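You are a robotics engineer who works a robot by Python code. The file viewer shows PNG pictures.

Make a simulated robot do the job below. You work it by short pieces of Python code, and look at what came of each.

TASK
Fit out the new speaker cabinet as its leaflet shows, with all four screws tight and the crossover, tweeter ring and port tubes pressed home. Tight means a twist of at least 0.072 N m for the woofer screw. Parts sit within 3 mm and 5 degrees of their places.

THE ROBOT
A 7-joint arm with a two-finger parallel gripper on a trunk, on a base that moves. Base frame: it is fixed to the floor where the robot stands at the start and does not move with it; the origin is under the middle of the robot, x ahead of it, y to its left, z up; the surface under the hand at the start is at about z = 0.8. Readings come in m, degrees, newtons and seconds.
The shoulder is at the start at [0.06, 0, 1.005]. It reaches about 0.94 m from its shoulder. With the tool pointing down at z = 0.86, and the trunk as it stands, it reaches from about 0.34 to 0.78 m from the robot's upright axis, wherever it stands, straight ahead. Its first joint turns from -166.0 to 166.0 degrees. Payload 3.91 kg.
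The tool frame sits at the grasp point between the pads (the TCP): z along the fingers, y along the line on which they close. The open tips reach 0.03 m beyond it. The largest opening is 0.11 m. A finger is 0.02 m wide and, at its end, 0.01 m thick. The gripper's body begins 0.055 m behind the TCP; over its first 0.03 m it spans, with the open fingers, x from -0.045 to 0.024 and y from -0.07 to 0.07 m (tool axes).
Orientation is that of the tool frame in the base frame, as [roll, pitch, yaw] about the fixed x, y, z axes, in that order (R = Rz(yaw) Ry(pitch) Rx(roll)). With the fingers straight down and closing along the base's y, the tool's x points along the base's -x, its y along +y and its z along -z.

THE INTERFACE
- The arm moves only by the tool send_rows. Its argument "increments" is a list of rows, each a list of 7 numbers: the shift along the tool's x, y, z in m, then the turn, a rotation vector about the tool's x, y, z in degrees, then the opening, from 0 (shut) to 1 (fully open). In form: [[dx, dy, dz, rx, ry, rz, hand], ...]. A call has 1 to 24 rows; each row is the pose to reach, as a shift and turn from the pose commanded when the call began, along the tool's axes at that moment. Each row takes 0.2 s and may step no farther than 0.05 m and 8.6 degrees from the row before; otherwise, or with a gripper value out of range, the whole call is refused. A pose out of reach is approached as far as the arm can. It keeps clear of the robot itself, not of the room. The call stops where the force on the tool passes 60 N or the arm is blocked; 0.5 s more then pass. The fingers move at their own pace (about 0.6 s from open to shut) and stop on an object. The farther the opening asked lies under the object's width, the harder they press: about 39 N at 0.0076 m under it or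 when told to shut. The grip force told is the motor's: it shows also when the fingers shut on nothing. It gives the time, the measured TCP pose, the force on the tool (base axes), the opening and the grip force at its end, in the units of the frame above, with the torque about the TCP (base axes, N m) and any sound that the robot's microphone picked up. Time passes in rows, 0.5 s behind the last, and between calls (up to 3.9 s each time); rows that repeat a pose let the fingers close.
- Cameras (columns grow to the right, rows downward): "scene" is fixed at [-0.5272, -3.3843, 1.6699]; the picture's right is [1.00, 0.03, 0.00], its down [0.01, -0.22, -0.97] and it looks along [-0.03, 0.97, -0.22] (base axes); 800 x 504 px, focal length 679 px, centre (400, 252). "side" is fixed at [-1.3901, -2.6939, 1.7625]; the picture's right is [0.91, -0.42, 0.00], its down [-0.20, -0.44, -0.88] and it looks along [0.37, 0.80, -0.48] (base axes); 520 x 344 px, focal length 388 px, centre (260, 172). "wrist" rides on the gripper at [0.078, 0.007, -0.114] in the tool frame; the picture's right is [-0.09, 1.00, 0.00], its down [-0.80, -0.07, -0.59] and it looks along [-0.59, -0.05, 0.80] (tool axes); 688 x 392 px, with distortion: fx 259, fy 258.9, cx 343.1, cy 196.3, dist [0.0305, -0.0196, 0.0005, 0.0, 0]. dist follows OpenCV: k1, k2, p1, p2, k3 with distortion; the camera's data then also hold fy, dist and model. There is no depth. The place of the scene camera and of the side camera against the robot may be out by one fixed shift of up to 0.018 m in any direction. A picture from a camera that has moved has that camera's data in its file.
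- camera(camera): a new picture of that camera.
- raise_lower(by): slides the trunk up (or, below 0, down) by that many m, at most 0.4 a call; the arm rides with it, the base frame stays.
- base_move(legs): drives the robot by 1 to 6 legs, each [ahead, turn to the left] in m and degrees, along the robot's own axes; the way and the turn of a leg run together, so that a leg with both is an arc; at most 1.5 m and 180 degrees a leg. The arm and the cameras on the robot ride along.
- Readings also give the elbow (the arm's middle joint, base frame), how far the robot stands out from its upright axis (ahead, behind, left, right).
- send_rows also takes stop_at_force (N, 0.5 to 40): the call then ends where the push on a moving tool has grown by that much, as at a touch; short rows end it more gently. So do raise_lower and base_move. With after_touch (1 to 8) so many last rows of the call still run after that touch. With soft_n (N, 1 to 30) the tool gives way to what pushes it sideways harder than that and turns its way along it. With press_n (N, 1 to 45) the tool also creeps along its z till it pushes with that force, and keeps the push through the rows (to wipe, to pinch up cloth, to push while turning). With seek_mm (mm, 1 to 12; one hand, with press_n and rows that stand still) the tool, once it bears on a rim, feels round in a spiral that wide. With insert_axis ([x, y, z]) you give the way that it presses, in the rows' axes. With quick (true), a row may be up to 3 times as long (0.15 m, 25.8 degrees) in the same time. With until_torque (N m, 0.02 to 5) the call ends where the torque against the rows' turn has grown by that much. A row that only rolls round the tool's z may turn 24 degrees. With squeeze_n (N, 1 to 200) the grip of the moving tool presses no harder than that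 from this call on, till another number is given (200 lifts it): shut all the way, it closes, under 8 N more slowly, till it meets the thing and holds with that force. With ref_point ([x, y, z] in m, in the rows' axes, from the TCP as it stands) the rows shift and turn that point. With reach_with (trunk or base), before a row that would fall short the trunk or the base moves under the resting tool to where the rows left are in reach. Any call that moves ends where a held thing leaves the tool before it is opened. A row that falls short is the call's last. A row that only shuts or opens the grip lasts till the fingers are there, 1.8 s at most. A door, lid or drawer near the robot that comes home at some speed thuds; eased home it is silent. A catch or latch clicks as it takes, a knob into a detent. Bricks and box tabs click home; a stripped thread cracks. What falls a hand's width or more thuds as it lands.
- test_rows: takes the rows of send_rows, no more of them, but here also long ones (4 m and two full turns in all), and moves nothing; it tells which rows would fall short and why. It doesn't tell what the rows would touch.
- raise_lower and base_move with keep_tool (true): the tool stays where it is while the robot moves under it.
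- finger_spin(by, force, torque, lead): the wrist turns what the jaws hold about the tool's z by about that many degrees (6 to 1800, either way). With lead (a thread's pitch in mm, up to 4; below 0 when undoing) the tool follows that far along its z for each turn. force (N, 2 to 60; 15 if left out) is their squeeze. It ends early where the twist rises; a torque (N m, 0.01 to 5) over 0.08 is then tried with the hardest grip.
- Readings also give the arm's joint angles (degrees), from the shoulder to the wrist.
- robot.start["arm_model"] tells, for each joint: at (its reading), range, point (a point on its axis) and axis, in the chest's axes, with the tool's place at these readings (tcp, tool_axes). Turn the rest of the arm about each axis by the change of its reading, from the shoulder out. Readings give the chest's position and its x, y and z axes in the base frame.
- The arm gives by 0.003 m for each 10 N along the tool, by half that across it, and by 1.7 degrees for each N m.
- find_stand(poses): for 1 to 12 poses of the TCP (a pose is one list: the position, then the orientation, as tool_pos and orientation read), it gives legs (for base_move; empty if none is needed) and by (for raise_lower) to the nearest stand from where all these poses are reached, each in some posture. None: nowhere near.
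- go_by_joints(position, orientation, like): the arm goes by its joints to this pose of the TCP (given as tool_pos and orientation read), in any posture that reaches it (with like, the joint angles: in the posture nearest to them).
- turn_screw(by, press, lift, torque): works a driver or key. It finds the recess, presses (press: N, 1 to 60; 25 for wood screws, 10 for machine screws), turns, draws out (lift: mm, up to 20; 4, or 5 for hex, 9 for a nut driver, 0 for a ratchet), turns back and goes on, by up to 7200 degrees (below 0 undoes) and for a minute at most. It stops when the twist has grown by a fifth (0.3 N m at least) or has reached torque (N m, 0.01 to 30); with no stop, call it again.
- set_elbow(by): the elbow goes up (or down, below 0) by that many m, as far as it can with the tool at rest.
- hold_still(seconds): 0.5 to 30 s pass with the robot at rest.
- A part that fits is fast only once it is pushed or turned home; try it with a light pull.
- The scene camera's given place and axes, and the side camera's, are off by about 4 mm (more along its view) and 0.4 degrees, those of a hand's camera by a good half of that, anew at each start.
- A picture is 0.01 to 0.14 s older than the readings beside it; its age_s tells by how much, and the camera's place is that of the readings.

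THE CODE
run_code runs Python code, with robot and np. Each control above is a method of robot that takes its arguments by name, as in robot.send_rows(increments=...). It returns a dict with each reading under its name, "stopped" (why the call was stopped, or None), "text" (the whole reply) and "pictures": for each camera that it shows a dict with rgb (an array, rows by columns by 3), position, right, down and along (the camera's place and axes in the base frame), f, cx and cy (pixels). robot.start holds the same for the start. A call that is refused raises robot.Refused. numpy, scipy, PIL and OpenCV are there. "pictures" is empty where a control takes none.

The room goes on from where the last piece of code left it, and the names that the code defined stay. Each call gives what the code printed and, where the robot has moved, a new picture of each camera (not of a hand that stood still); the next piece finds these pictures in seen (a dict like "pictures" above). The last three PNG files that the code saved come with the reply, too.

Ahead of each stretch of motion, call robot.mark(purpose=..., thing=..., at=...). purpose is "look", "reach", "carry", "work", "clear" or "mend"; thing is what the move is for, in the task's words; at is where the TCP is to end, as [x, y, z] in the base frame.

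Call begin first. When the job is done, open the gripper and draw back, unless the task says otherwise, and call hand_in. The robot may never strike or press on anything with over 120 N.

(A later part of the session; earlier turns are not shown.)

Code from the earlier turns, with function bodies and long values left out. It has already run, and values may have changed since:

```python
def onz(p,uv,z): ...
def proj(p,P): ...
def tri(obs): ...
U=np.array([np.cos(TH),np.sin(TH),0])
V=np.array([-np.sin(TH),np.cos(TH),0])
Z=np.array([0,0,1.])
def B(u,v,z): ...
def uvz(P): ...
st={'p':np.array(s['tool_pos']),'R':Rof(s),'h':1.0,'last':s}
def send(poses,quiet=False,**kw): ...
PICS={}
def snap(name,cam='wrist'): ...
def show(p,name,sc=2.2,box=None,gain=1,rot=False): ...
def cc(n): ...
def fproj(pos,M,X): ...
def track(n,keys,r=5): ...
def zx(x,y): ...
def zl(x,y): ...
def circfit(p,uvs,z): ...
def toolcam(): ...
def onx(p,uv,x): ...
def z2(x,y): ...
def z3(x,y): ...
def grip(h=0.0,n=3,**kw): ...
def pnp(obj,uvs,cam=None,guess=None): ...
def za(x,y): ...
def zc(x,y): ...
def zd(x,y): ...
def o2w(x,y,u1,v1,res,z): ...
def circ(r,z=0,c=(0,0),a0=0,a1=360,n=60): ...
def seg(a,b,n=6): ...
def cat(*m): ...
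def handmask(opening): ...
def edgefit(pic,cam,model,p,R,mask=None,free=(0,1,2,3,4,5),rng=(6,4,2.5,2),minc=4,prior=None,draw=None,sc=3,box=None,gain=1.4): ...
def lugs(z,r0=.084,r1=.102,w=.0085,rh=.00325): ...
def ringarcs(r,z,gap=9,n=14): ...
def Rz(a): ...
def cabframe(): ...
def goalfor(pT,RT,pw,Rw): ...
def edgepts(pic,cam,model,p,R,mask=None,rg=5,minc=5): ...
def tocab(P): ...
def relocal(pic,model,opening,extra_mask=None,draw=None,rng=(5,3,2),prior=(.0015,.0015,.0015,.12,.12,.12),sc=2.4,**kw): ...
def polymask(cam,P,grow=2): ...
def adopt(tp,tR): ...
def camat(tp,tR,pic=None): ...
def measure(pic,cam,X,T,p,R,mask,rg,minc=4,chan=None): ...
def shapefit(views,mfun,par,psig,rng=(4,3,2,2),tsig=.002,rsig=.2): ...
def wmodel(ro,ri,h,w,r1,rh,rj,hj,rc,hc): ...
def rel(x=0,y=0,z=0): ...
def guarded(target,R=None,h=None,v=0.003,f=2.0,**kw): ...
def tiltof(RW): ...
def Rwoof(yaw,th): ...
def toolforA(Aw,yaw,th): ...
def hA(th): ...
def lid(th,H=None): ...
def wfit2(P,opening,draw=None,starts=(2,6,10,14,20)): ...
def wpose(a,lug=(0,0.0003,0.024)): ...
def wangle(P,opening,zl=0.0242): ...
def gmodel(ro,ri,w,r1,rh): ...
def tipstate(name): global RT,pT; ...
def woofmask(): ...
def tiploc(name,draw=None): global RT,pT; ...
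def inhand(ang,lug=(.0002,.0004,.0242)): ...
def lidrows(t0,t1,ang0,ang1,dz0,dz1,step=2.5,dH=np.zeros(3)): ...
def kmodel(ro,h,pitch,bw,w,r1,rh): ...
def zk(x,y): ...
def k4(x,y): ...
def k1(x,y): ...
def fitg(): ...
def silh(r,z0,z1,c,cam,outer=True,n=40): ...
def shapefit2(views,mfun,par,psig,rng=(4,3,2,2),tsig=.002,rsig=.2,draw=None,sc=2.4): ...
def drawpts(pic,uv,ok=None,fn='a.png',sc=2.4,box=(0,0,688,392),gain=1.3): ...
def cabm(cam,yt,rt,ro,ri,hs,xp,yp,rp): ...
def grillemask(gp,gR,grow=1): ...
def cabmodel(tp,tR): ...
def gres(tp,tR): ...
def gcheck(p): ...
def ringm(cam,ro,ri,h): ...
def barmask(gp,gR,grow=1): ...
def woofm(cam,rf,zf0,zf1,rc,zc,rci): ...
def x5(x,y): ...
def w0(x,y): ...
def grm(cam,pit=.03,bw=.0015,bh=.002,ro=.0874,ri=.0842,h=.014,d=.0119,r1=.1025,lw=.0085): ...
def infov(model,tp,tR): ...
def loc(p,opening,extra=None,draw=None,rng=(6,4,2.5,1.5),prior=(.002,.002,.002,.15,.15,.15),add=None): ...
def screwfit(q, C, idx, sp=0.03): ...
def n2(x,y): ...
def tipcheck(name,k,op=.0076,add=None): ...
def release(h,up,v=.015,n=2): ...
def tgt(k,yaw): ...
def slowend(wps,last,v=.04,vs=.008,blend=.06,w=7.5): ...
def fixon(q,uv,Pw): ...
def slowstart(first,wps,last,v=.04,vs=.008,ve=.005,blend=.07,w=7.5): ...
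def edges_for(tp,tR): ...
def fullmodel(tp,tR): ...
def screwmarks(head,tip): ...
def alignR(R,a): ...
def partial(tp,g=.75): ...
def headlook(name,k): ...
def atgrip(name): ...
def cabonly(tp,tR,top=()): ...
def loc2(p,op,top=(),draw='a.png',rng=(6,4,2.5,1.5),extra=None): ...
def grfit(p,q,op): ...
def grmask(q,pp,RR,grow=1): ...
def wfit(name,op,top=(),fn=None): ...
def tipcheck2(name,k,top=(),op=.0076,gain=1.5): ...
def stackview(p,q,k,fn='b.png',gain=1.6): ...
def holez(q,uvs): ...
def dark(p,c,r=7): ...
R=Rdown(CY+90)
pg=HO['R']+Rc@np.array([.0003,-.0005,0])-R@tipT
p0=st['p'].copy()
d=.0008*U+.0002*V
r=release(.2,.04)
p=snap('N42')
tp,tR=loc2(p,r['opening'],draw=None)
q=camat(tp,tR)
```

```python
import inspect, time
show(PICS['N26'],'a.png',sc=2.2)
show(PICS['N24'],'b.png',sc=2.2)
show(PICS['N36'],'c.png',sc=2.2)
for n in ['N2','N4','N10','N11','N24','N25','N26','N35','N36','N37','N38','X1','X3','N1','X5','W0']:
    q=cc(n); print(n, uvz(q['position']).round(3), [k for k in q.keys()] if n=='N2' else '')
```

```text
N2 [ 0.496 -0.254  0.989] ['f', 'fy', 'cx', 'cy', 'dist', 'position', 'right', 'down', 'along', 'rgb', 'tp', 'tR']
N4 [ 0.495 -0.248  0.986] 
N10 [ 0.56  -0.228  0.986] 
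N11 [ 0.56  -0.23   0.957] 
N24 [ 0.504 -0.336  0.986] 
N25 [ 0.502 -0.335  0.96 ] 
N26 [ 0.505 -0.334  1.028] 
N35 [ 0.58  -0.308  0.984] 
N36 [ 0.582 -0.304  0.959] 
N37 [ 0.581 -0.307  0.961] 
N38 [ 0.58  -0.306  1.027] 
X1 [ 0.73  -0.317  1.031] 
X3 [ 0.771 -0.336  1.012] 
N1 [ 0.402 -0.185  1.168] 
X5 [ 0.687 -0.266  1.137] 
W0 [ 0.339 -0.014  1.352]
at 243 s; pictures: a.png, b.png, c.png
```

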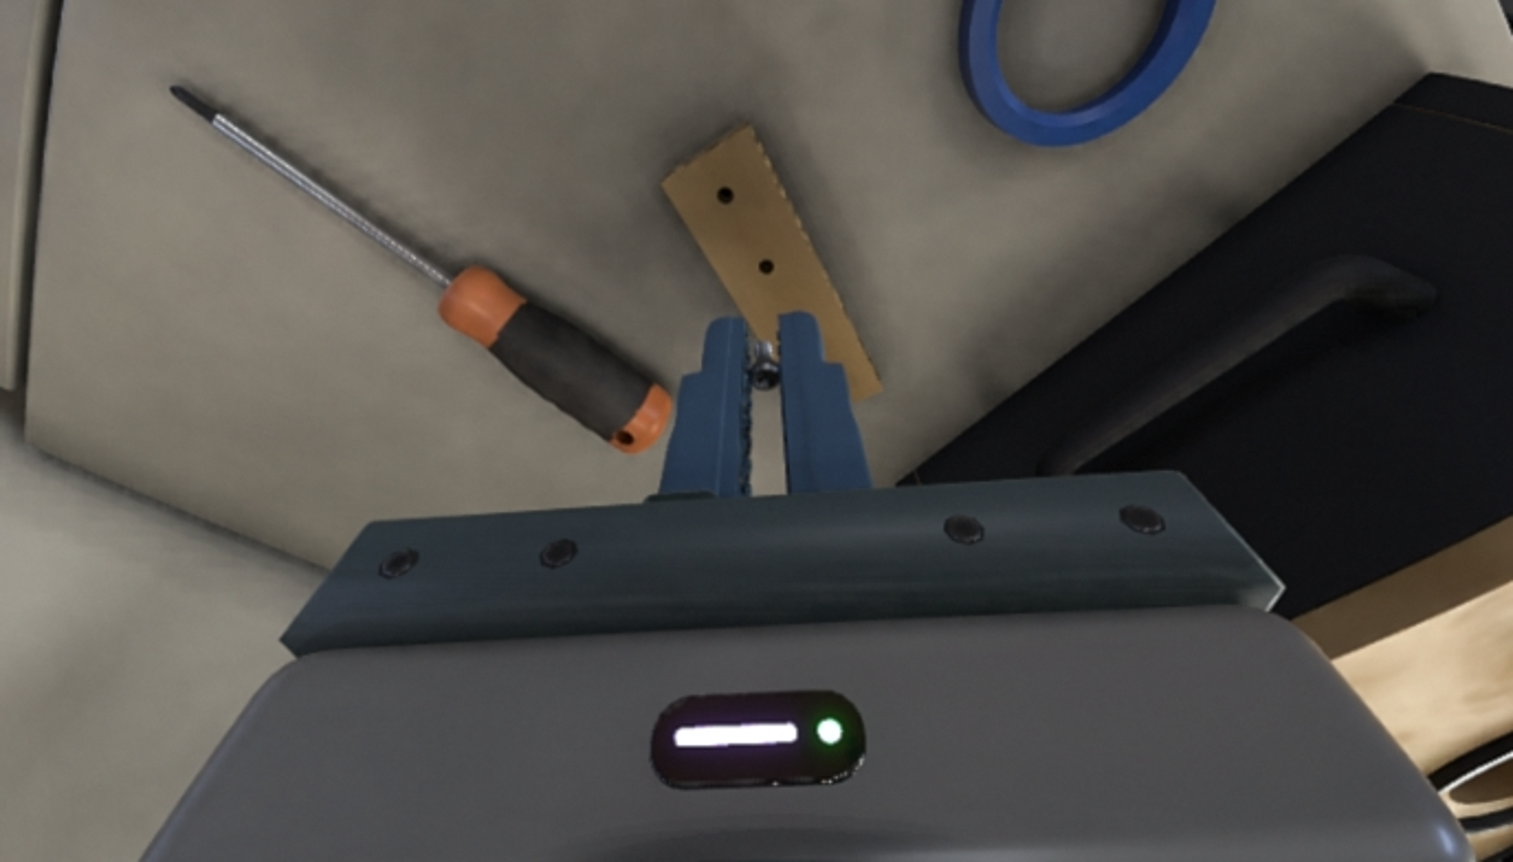

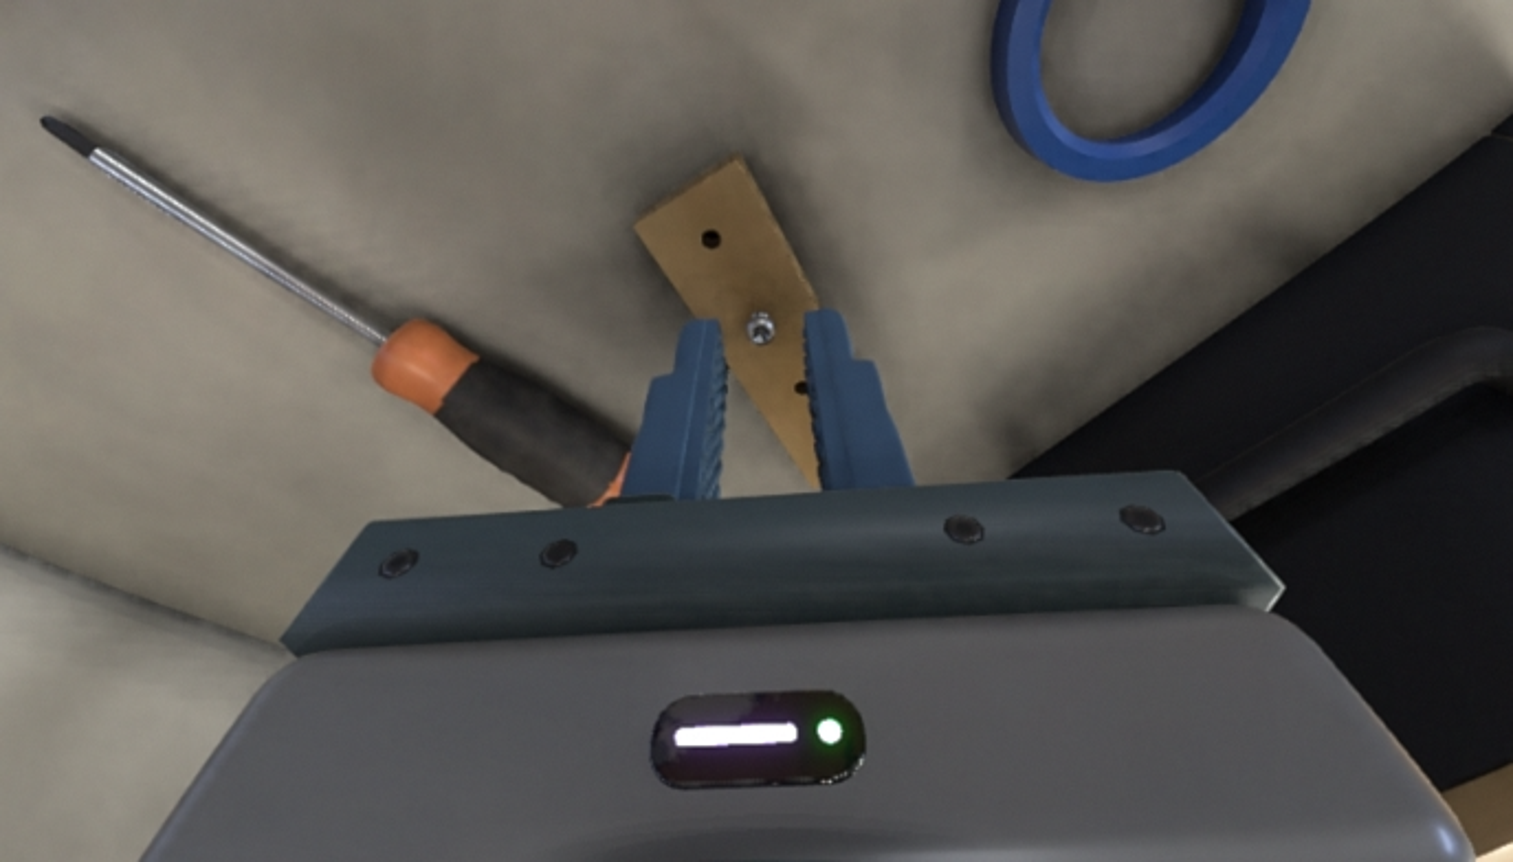

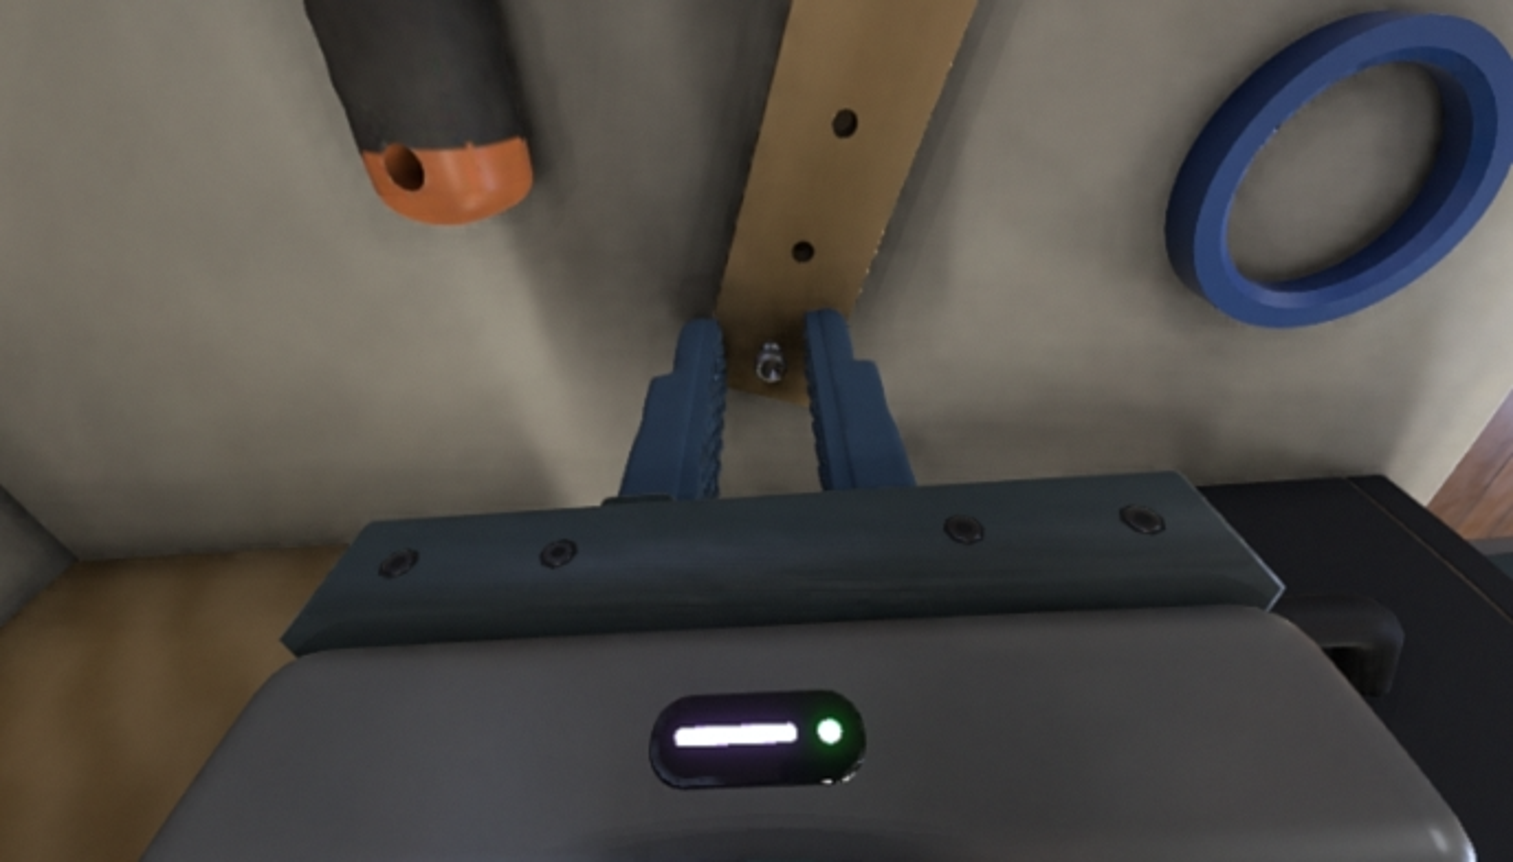

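```python
s=robot.camera(camera='scene')['pictures']['scene']; show(s,'a.png',sc=2)
s2=robot.camera(camera='side')['pictures']['side']; show(s2,'b.png',sc=2.5)
w=snap('D0'); show(PICS['D0'],'c.png')
```

```text
at 243 s; pictures: a.png, b.png, c.png
```

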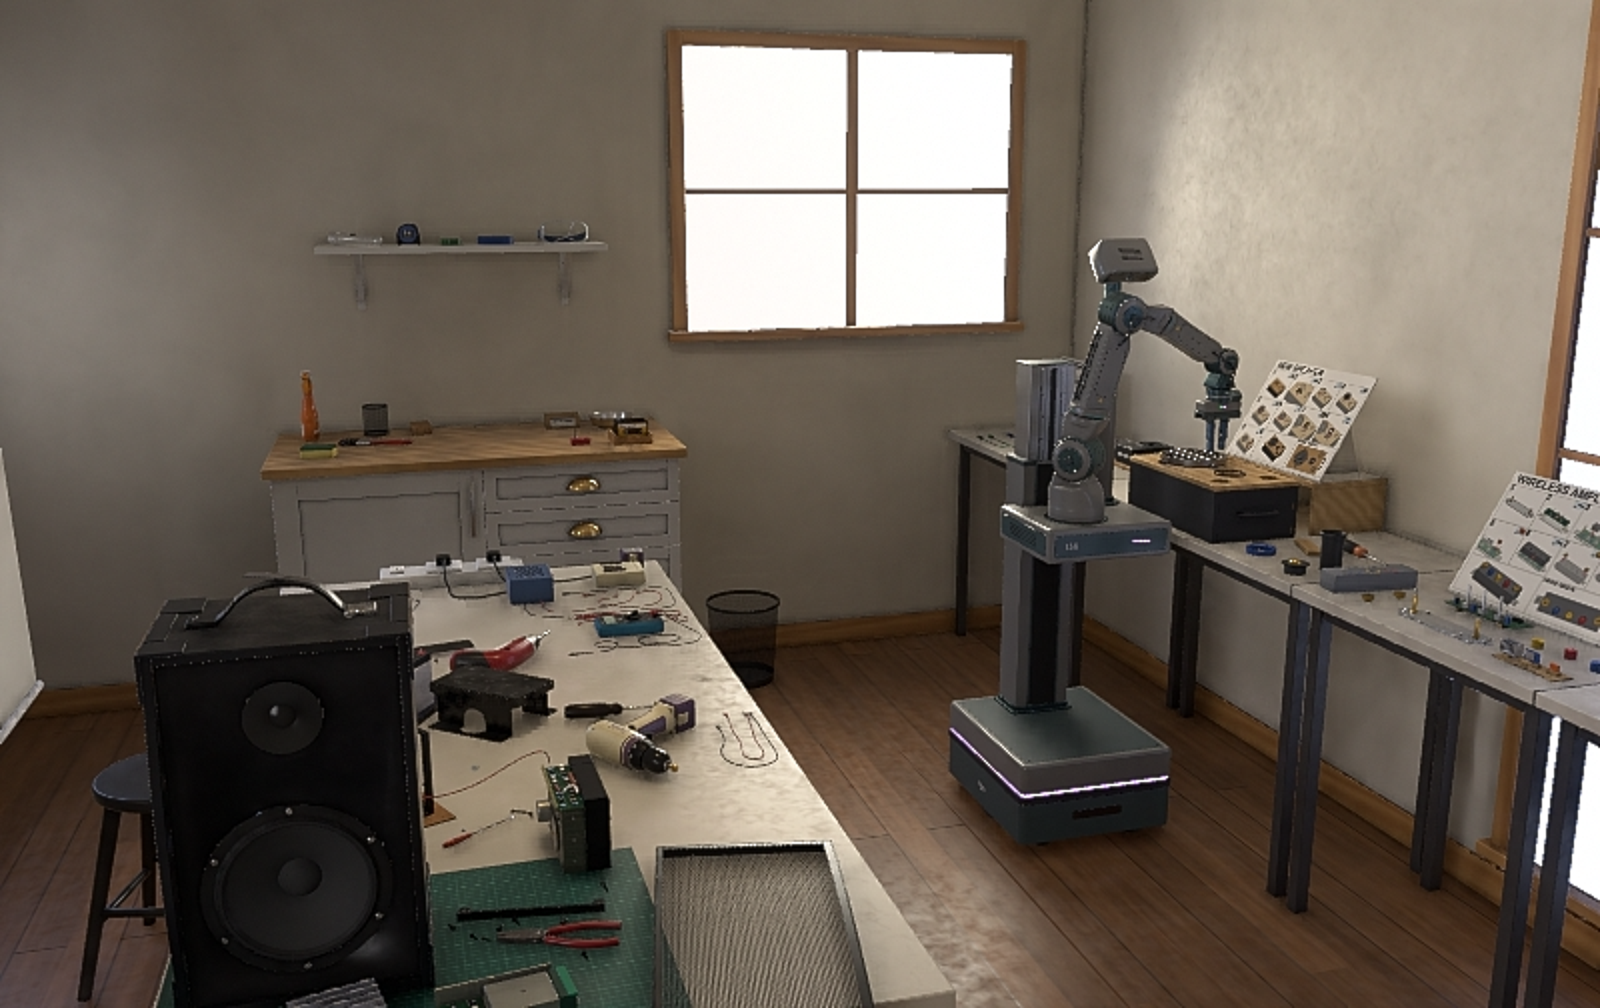

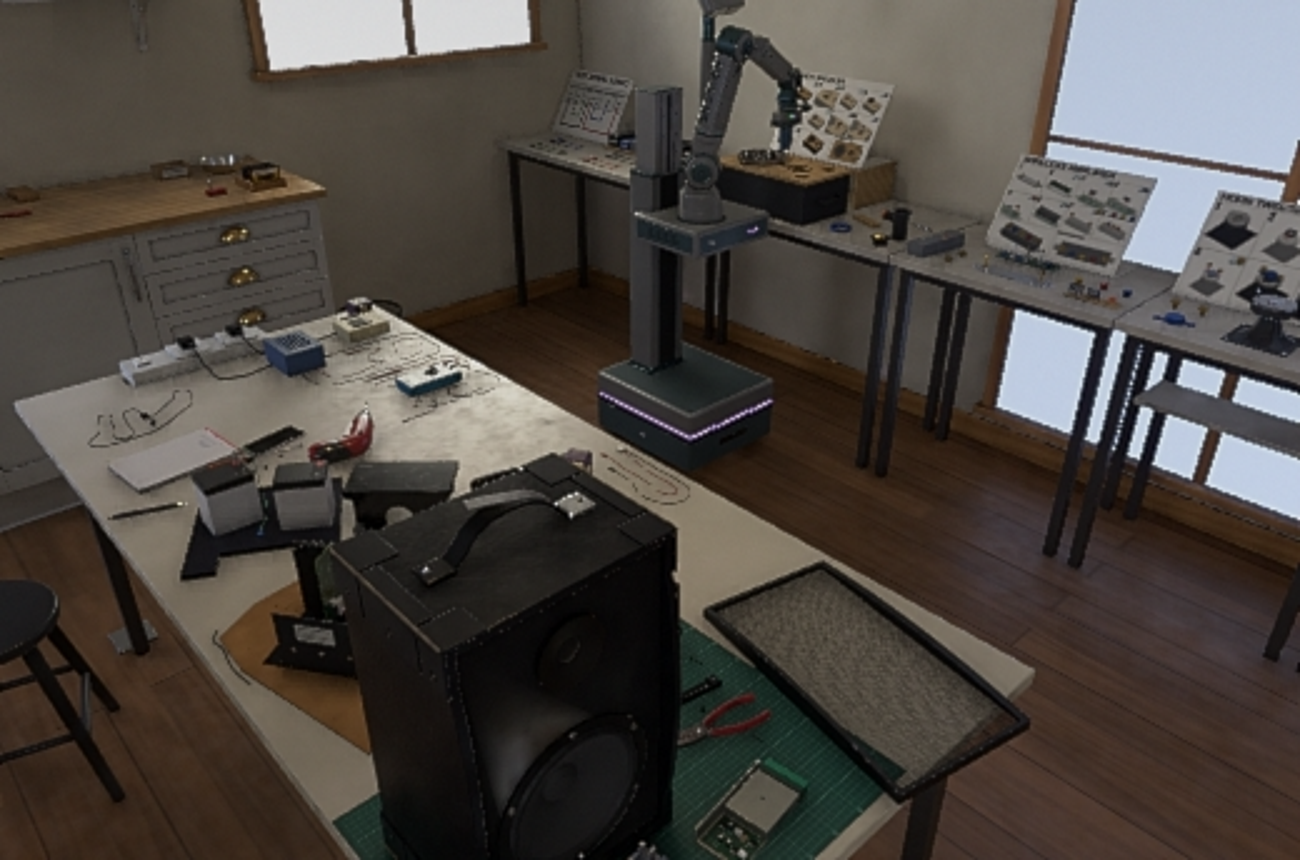

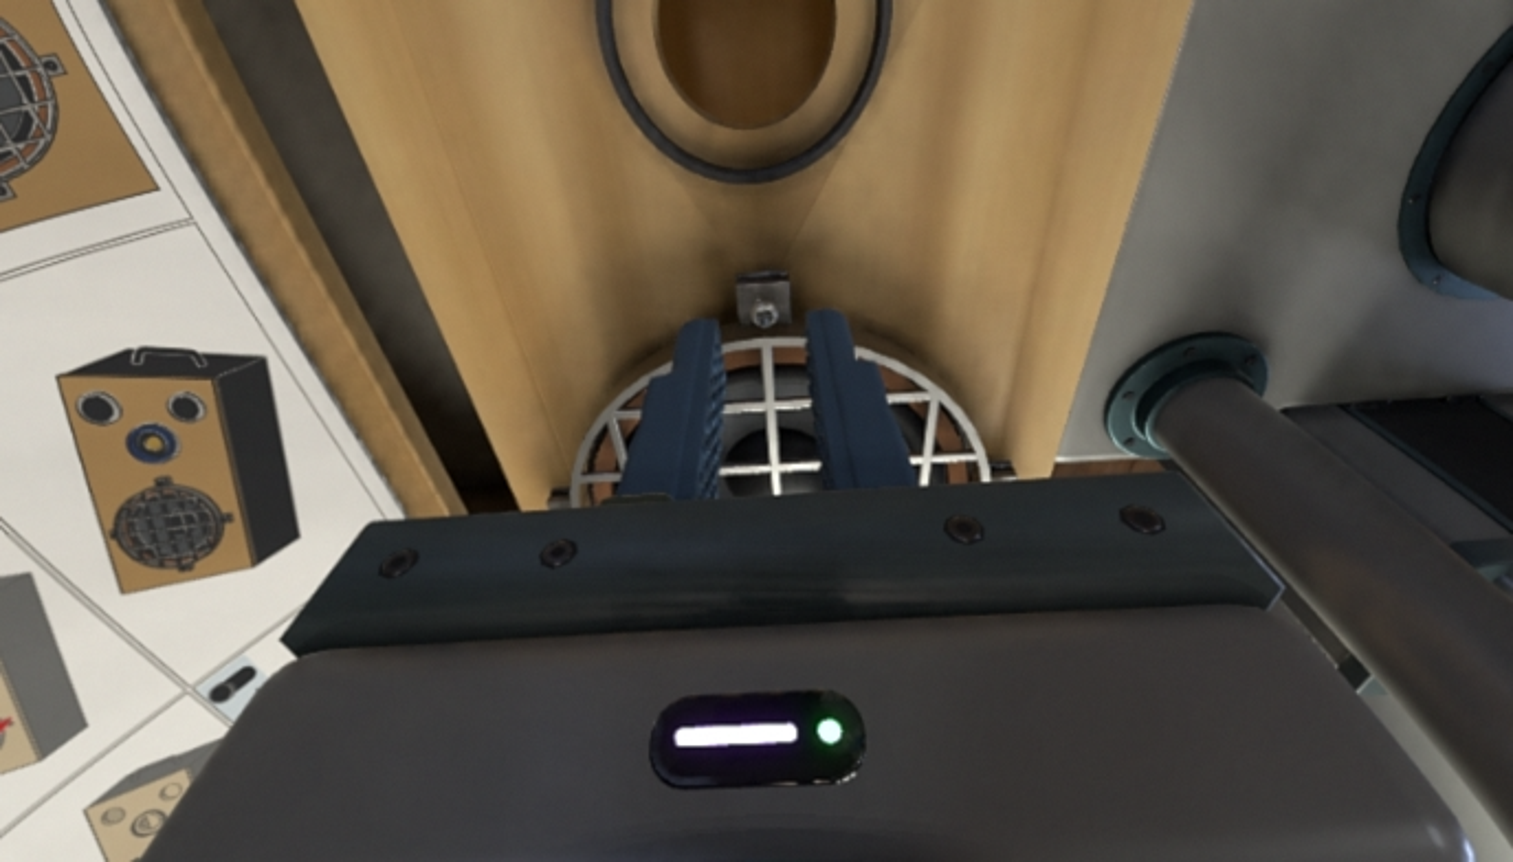

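```python
show(PICS['L1'],'a.png',sc=2.3); show(PICS['L2'],'b.png',sc=2.3)
f6=lambda x,y:(60+x/6-0.5+0.5/6,20+y/6-0.5+0.5/6)
f5=lambda x,y:(0+x/5-0.5+0.5/5,30+y/5-0.5+0.5/5)
q26,q24=cc('N26'),cc('N24')
for nm,a,b in [('tip',(105,122),(93,123)),('border',(228,203),(212,197)),('junction',(868,655),(878,627))]:
    r=tri([(q26,f6(*a)),(q24,f5(*b))])
    print(nm,r if not isinstance(r,np.ndarray) else uvz(r))
    for z in (0.803,0.81,0.817):
        print('   z',z,uvz(onz(q26,f6(*a),z)).round(4),uvz(onz(q24,f5(*b),z)).round(4))
ims=[]
for n in ['N2','N4','N10','N11','N25','N38','X1','X3','X5']:
    from PIL import Image
    ims.append(Image.fromarray(PICS[n]['rgb']))
W=Image.new('RGB',(688*3,392*3))
for i,im in enumerate(ims): W.paste(im,((i%3)*688,(i//3)*392))
W.save('c.png')
```

```text
tip (array([ 0.7589, -0.2585,  0.8085]), [array([-0.7, -1.3]), array([0.9, 1.4])])
   z 0.803 [ 0.6518 -0.4754  0.803 ] [ 0.6516 -0.4774  0.803 ]
   z 0.81 [ 0.6473 -0.471   0.81  ] [ 0.6459 -0.472   0.81  ]
   z 0.817 [ 0.6427 -0.4666  0.817 ] [ 0.6403 -0.4666  0.817 ]
border (array([ 0.7542, -0.2447,  0.8094]), [array([-0.8, -1.3]), array([1. , 1.5])])
   z 0.803 [ 0.652  -0.4608  0.803 ] [ 0.6519 -0.463   0.803 ]
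   z 0.81 [ 0.6475 -0.4569  0.81  ] [ 0.6462 -0.4582  0.81  ]
   z 0.817 [ 0.6429 -0.453   0.817 ] [ 0.6406 -0.4533  0.817 ]
junction (array([ 0.7341, -0.1619,  0.8107]), [array([-0.7, -0.6]), array([0.8, 0.7])])
   z 0.803 [ 0.6581 -0.3735  0.803 ] [ 0.6591 -0.3752  0.803 ]
   z 0.81 [ 0.6534 -0.3723  0.81  ] [ 0.6532 -0.3737  0.81  ]
   z 0.817 [ 0.6486 -0.3711  0.817 ] [ 0.6473 -0.3722  0.817 ]
at 243 s; pictures: a.png, b.png
```

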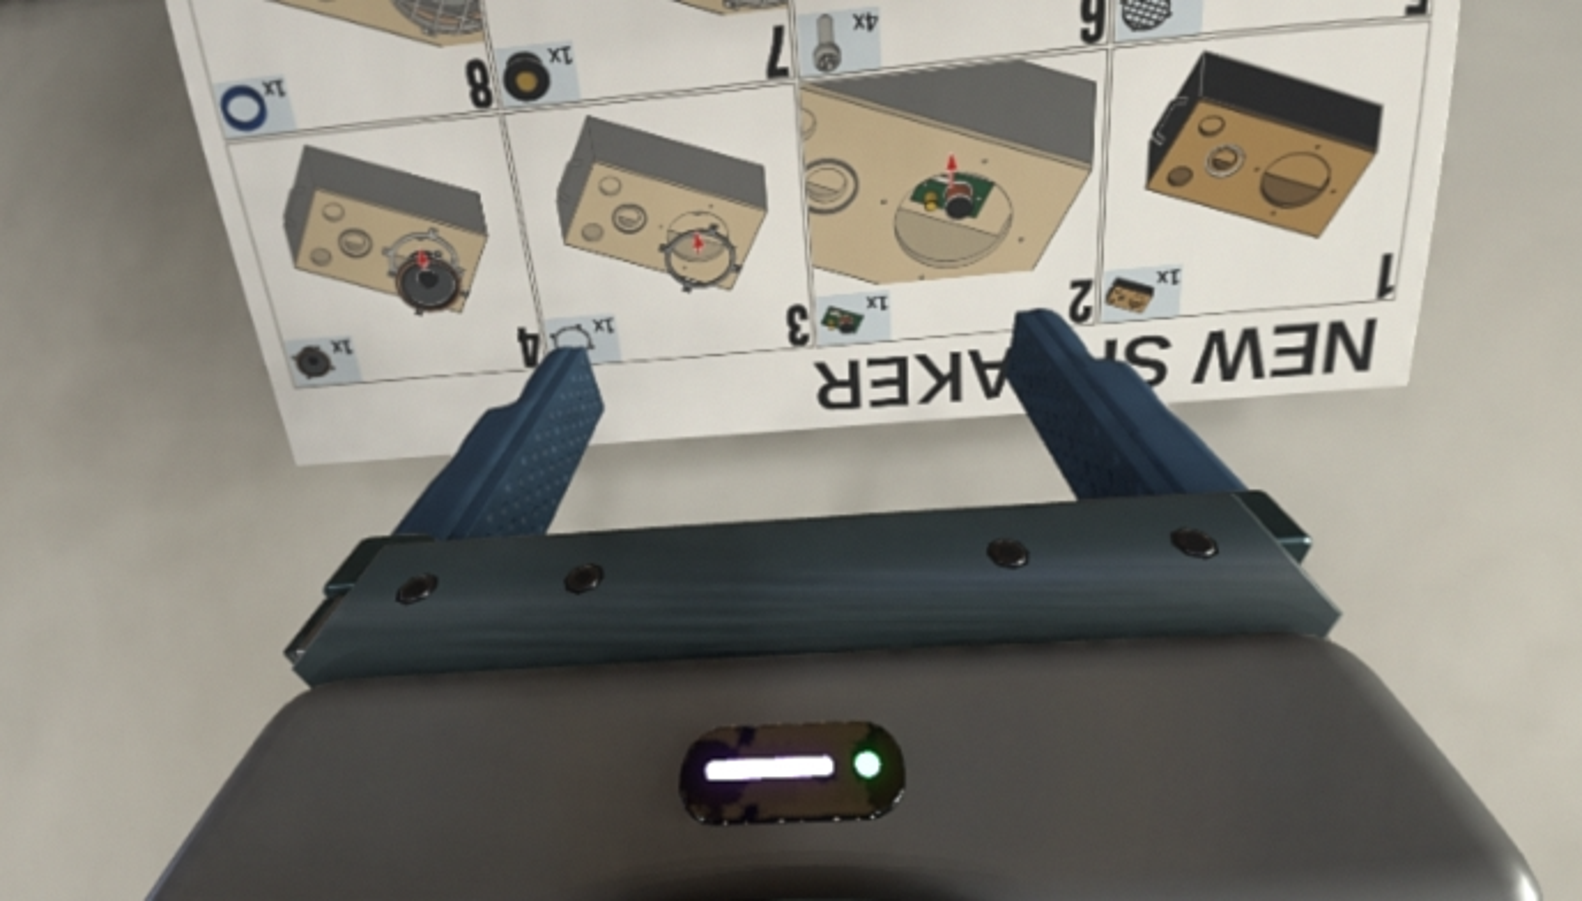

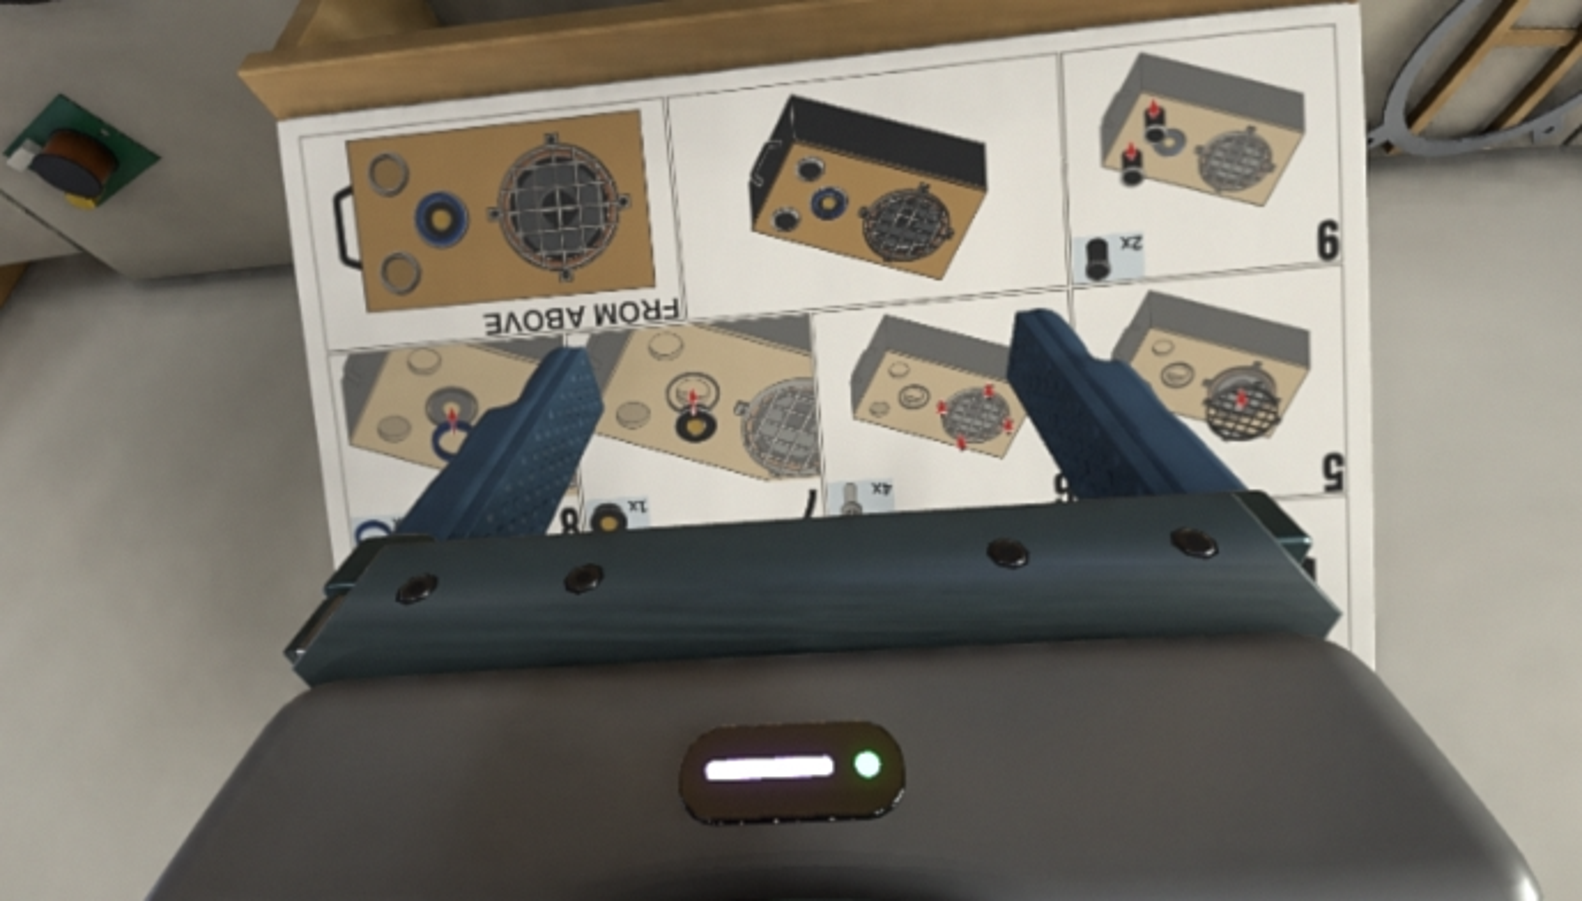

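```python
def drv_crop(n,sc=4,pad=25):
    q=cc(n); P=np.array([B(0.658,-0.265,0.815),B(0.65,-0.48,0.815)])
    uv=np.array([proj(q,p) for p in P]).reshape(-1,2)
    return uv
for n in ['N2','N4','N10','N11','N25','N38','N35','X1','X3','X5','N1']: print(n,drv_crop(n).round(0).tolist())
show(PICS['N38'],'a.png',sc=2.2)
show(PICS['X1'],'b.png',sc=2.2)
show(PICS['N2'],'c.png',sc=2.2)
```

```text
N2 [[346.0, 225.0], [114.0, 234.0]]
N4 [[341.0, 228.0], [108.0, 237.0]]
N10 [[513.0, 62.0], [446.0, 282.0]]
N11 [[549.0, 67.0], [457.0, 306.0]]
N25 [[289.0, 251.0], [-38.0, 65.0]]
N38 [[249.0, 82.0], [1087.0, 2530.0]]
N35 [[227.0, 99.0], [27314.0, 74451.0]]
X1 [[237.0, -156.0], [223.0, 177.0]]
X3 [[114.0, -141.0], [225.0, 199.0]]
X5 [[317.0, 4.0], [333.0, 184.0]]
N1 [[308.0, 193.0], [182.0, 197.0]]
at 243 s; pictures: a.png, b.png, c.png
```

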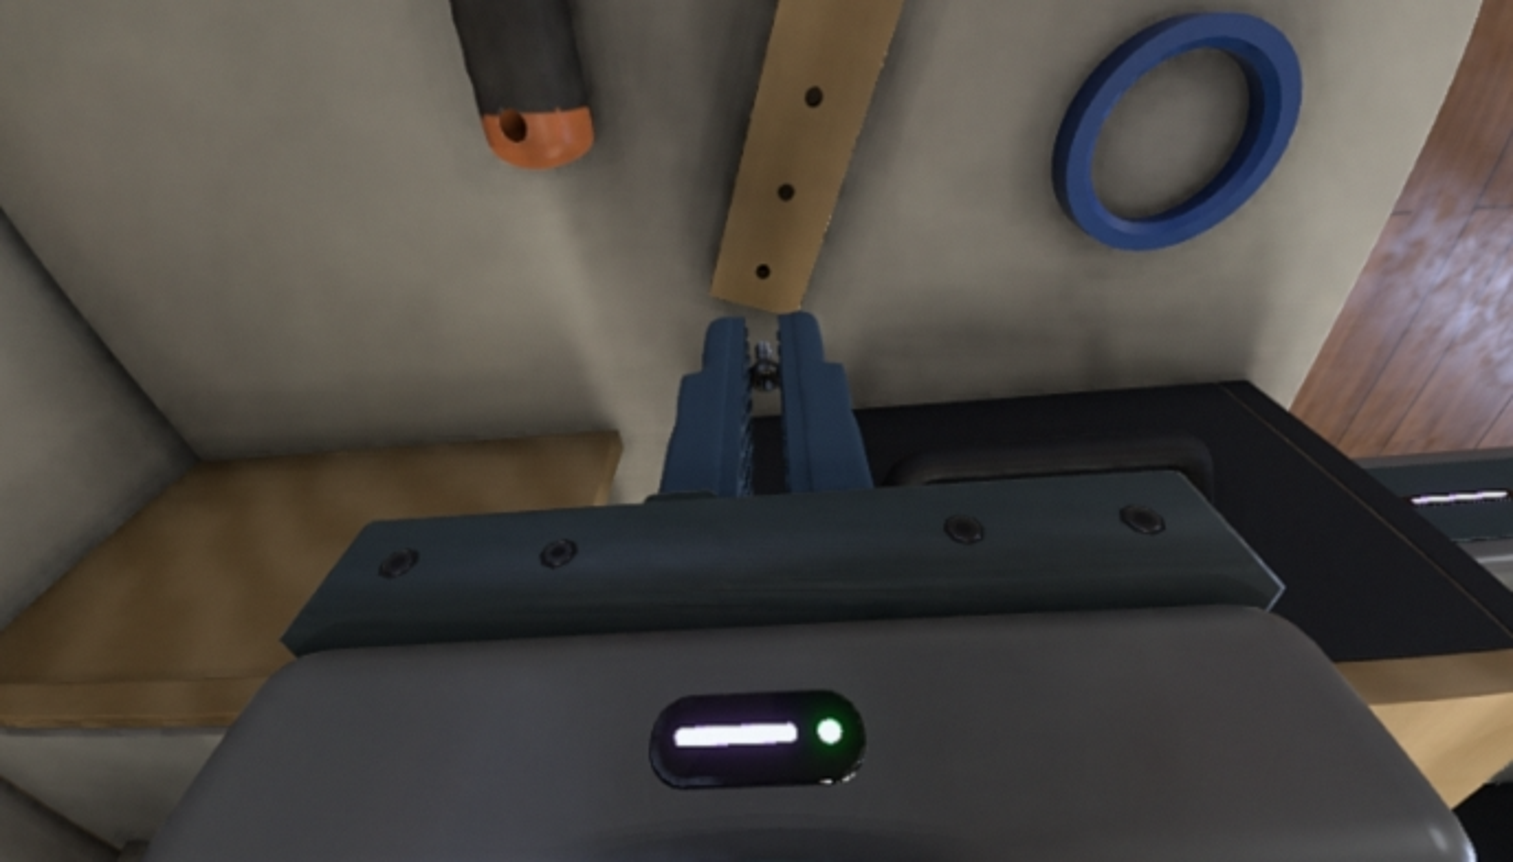

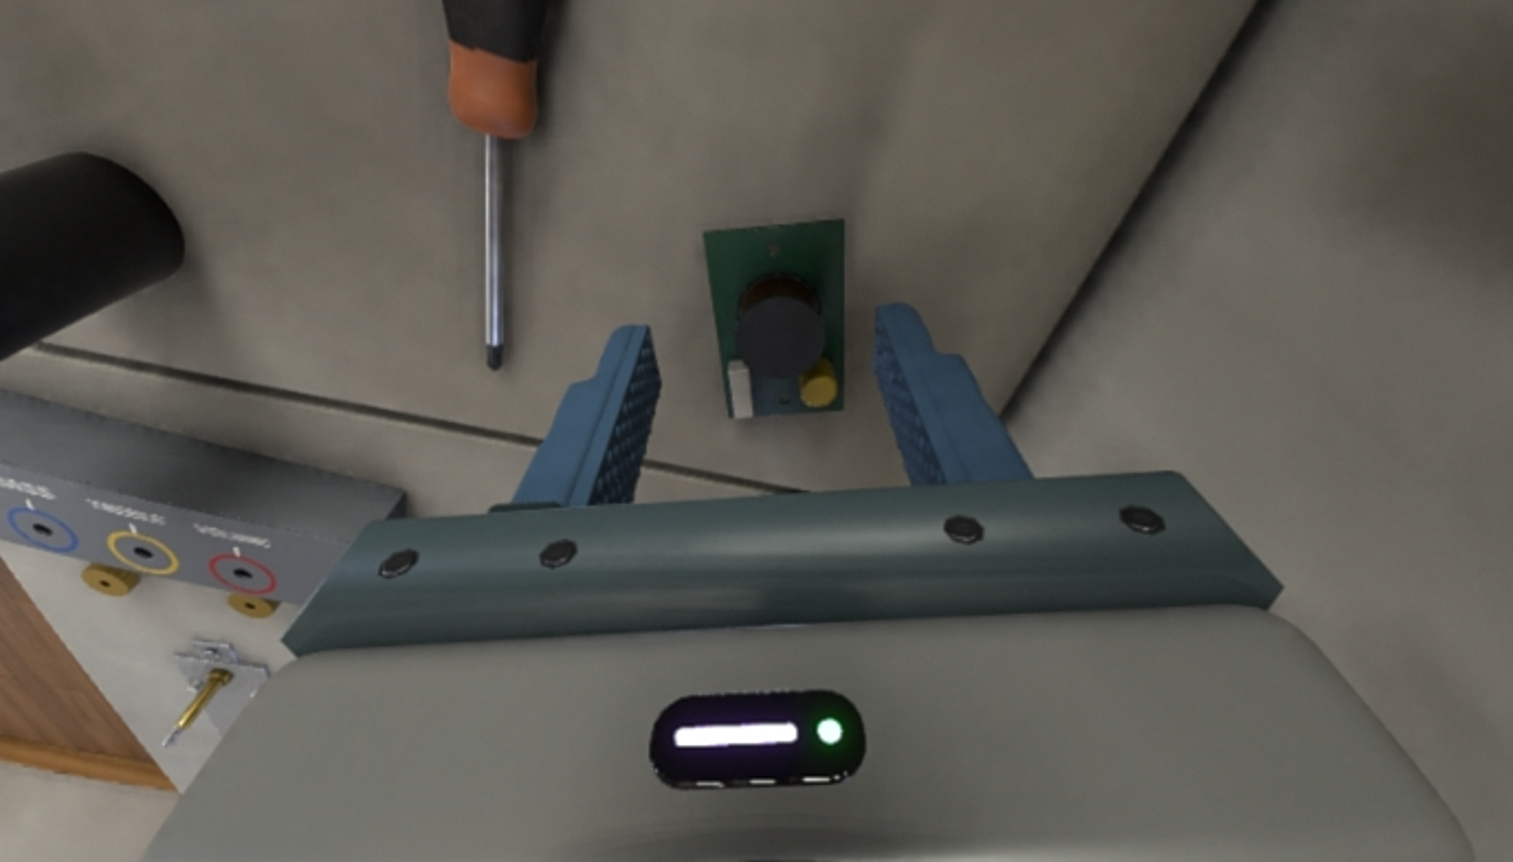

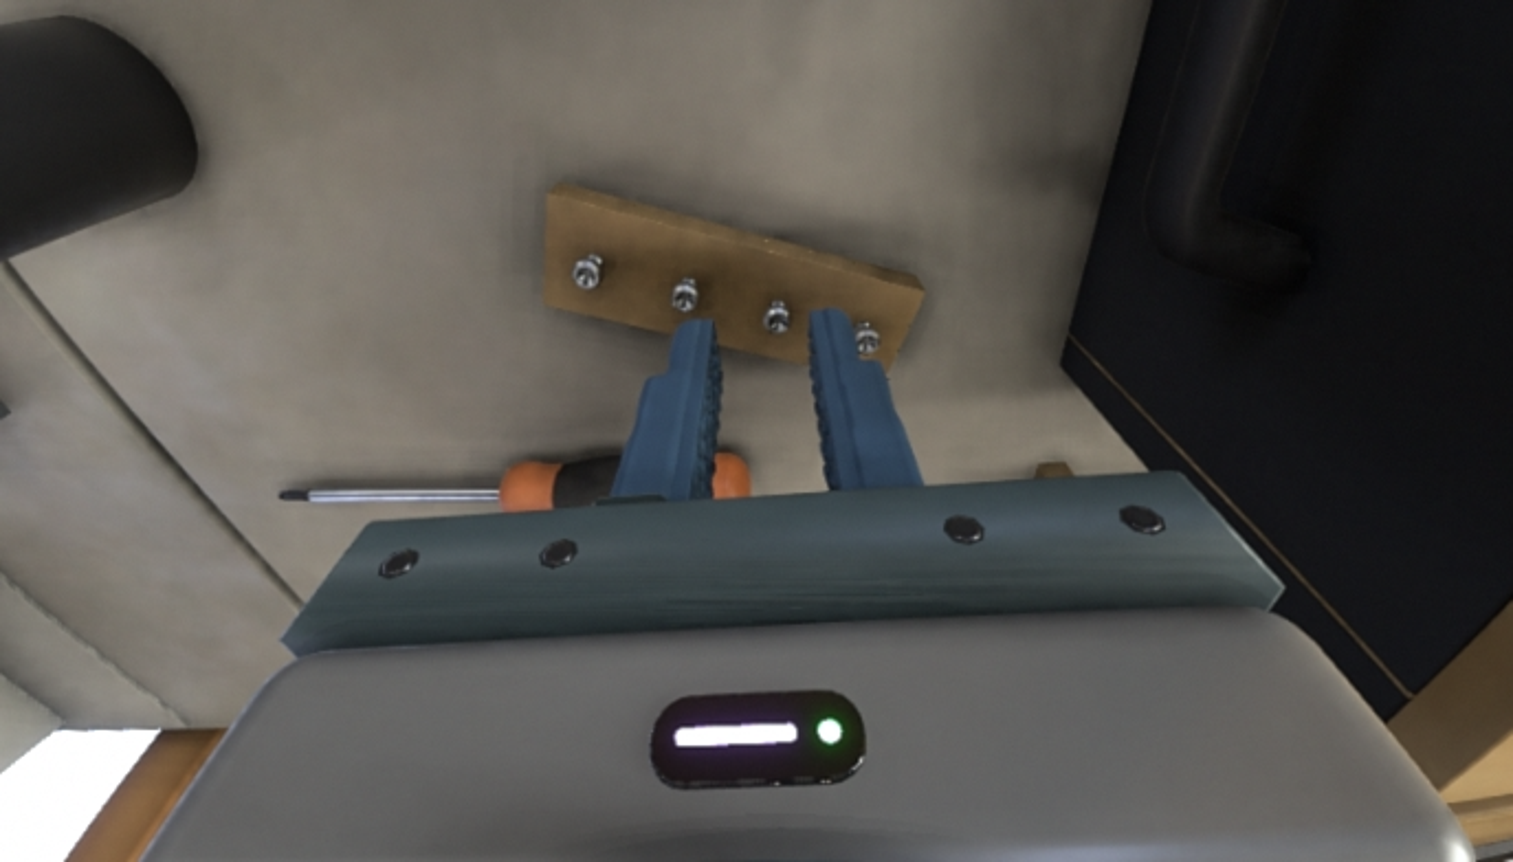

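```python
g=lambda x,y,s=2.2:(x/s-0.5+0.5/s,y/s-0.5+0.5/s)
q2=cc('N2'); qx=cc('X1')
for nm,ob in [('tip',[(q26,f6(105,122)),(q24,f5(93,123)),(q2,g(279,496)),(qx,g(495,369))]),('border',[(q26,f6(228,203)),(q24,f5(212,197)),(q2,g(309,496)),(qx,g(495,345))]),
              ('junction',[(q26,f6(868,655)),(q24,f5(878,627)),(q2,g(500,494)),(qx,g(492,130))]),
              ('hang',[(q26,f6(1345,1075)),(cc('N38'),g(513,126)),(cc('N36'),g(403,167))])]:
    P,res=tri(ob); print(nm,uvz(P).round(4),np.round(res,1).tolist())
# rectified view of the driver: plane through its axis, square to the line of sight
def rect(n,A,Bp,res=0.0002,half=0.025):
    q=cc(n); d=(Bp-A)/np.linalg.norm(Bp-A); los=(A+Bp)/2-q['position']; e=np.cross(d,los); e/=np.linalg.norm(e)
    s=np.arange(-0.02,0.225,res); t=np.arange(-half,half,res); S,T=np.meshgrid(s,t)
    P=A+S[...,None]*d+T[...,None]*e; uv=proj(q,P.reshape(-1,3)).reshape(S.shape+(2,)).astype(np.float32)
    import cv2
    im=cv2.remap(np.ascontiguousarray(q['rgb']),uv[...,0],uv[...,1],cv2.INTER_CUBIC)
    im=np.clip(im*1.3,0,255).astype(np.uint8)
    for k in range(-2,23): im[:(14 if k%5==0 else 6),int((0.02+k*0.01)/res)]=(255,255,0)
    for k in (-0.015,-0.01,0,0.01,0.015): im[int((half+k)/res),::8]=(0,255,0)
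    return im
A=B(0.6575,-0.274,0.815); T_=B(0.647,-0.472,0.811)
Image.fromarray(np.vstack([rect(n,A,T_) for n in ['N26','N24','N2','X1','N38']])).save('a.png')
```

```text
tip [ 0.6488 -0.4741  0.8063] [[-0.9, -1.7], [1.3, 0.7], [-0.6, 1.0], [0.4, -0.7]]
border [ 0.6492 -0.4602  0.8068] [[-2.0, -1.9], [0.2, 0.6], [-0.4, 0.6], [0.4, -1.6]]
junction [ 0.6507 -0.3732  0.8127] [[-1.1, -1.6], [-0.1, -0.2], [1.5, 1.0], [-0.5, -0.7]]
hang [ 0.6579 -0.2839  0.832 ] [[-0.7, -0.2], [0.5, 0.4], [0.3, 0.8]]
at 243 s; pictures: a.png
```

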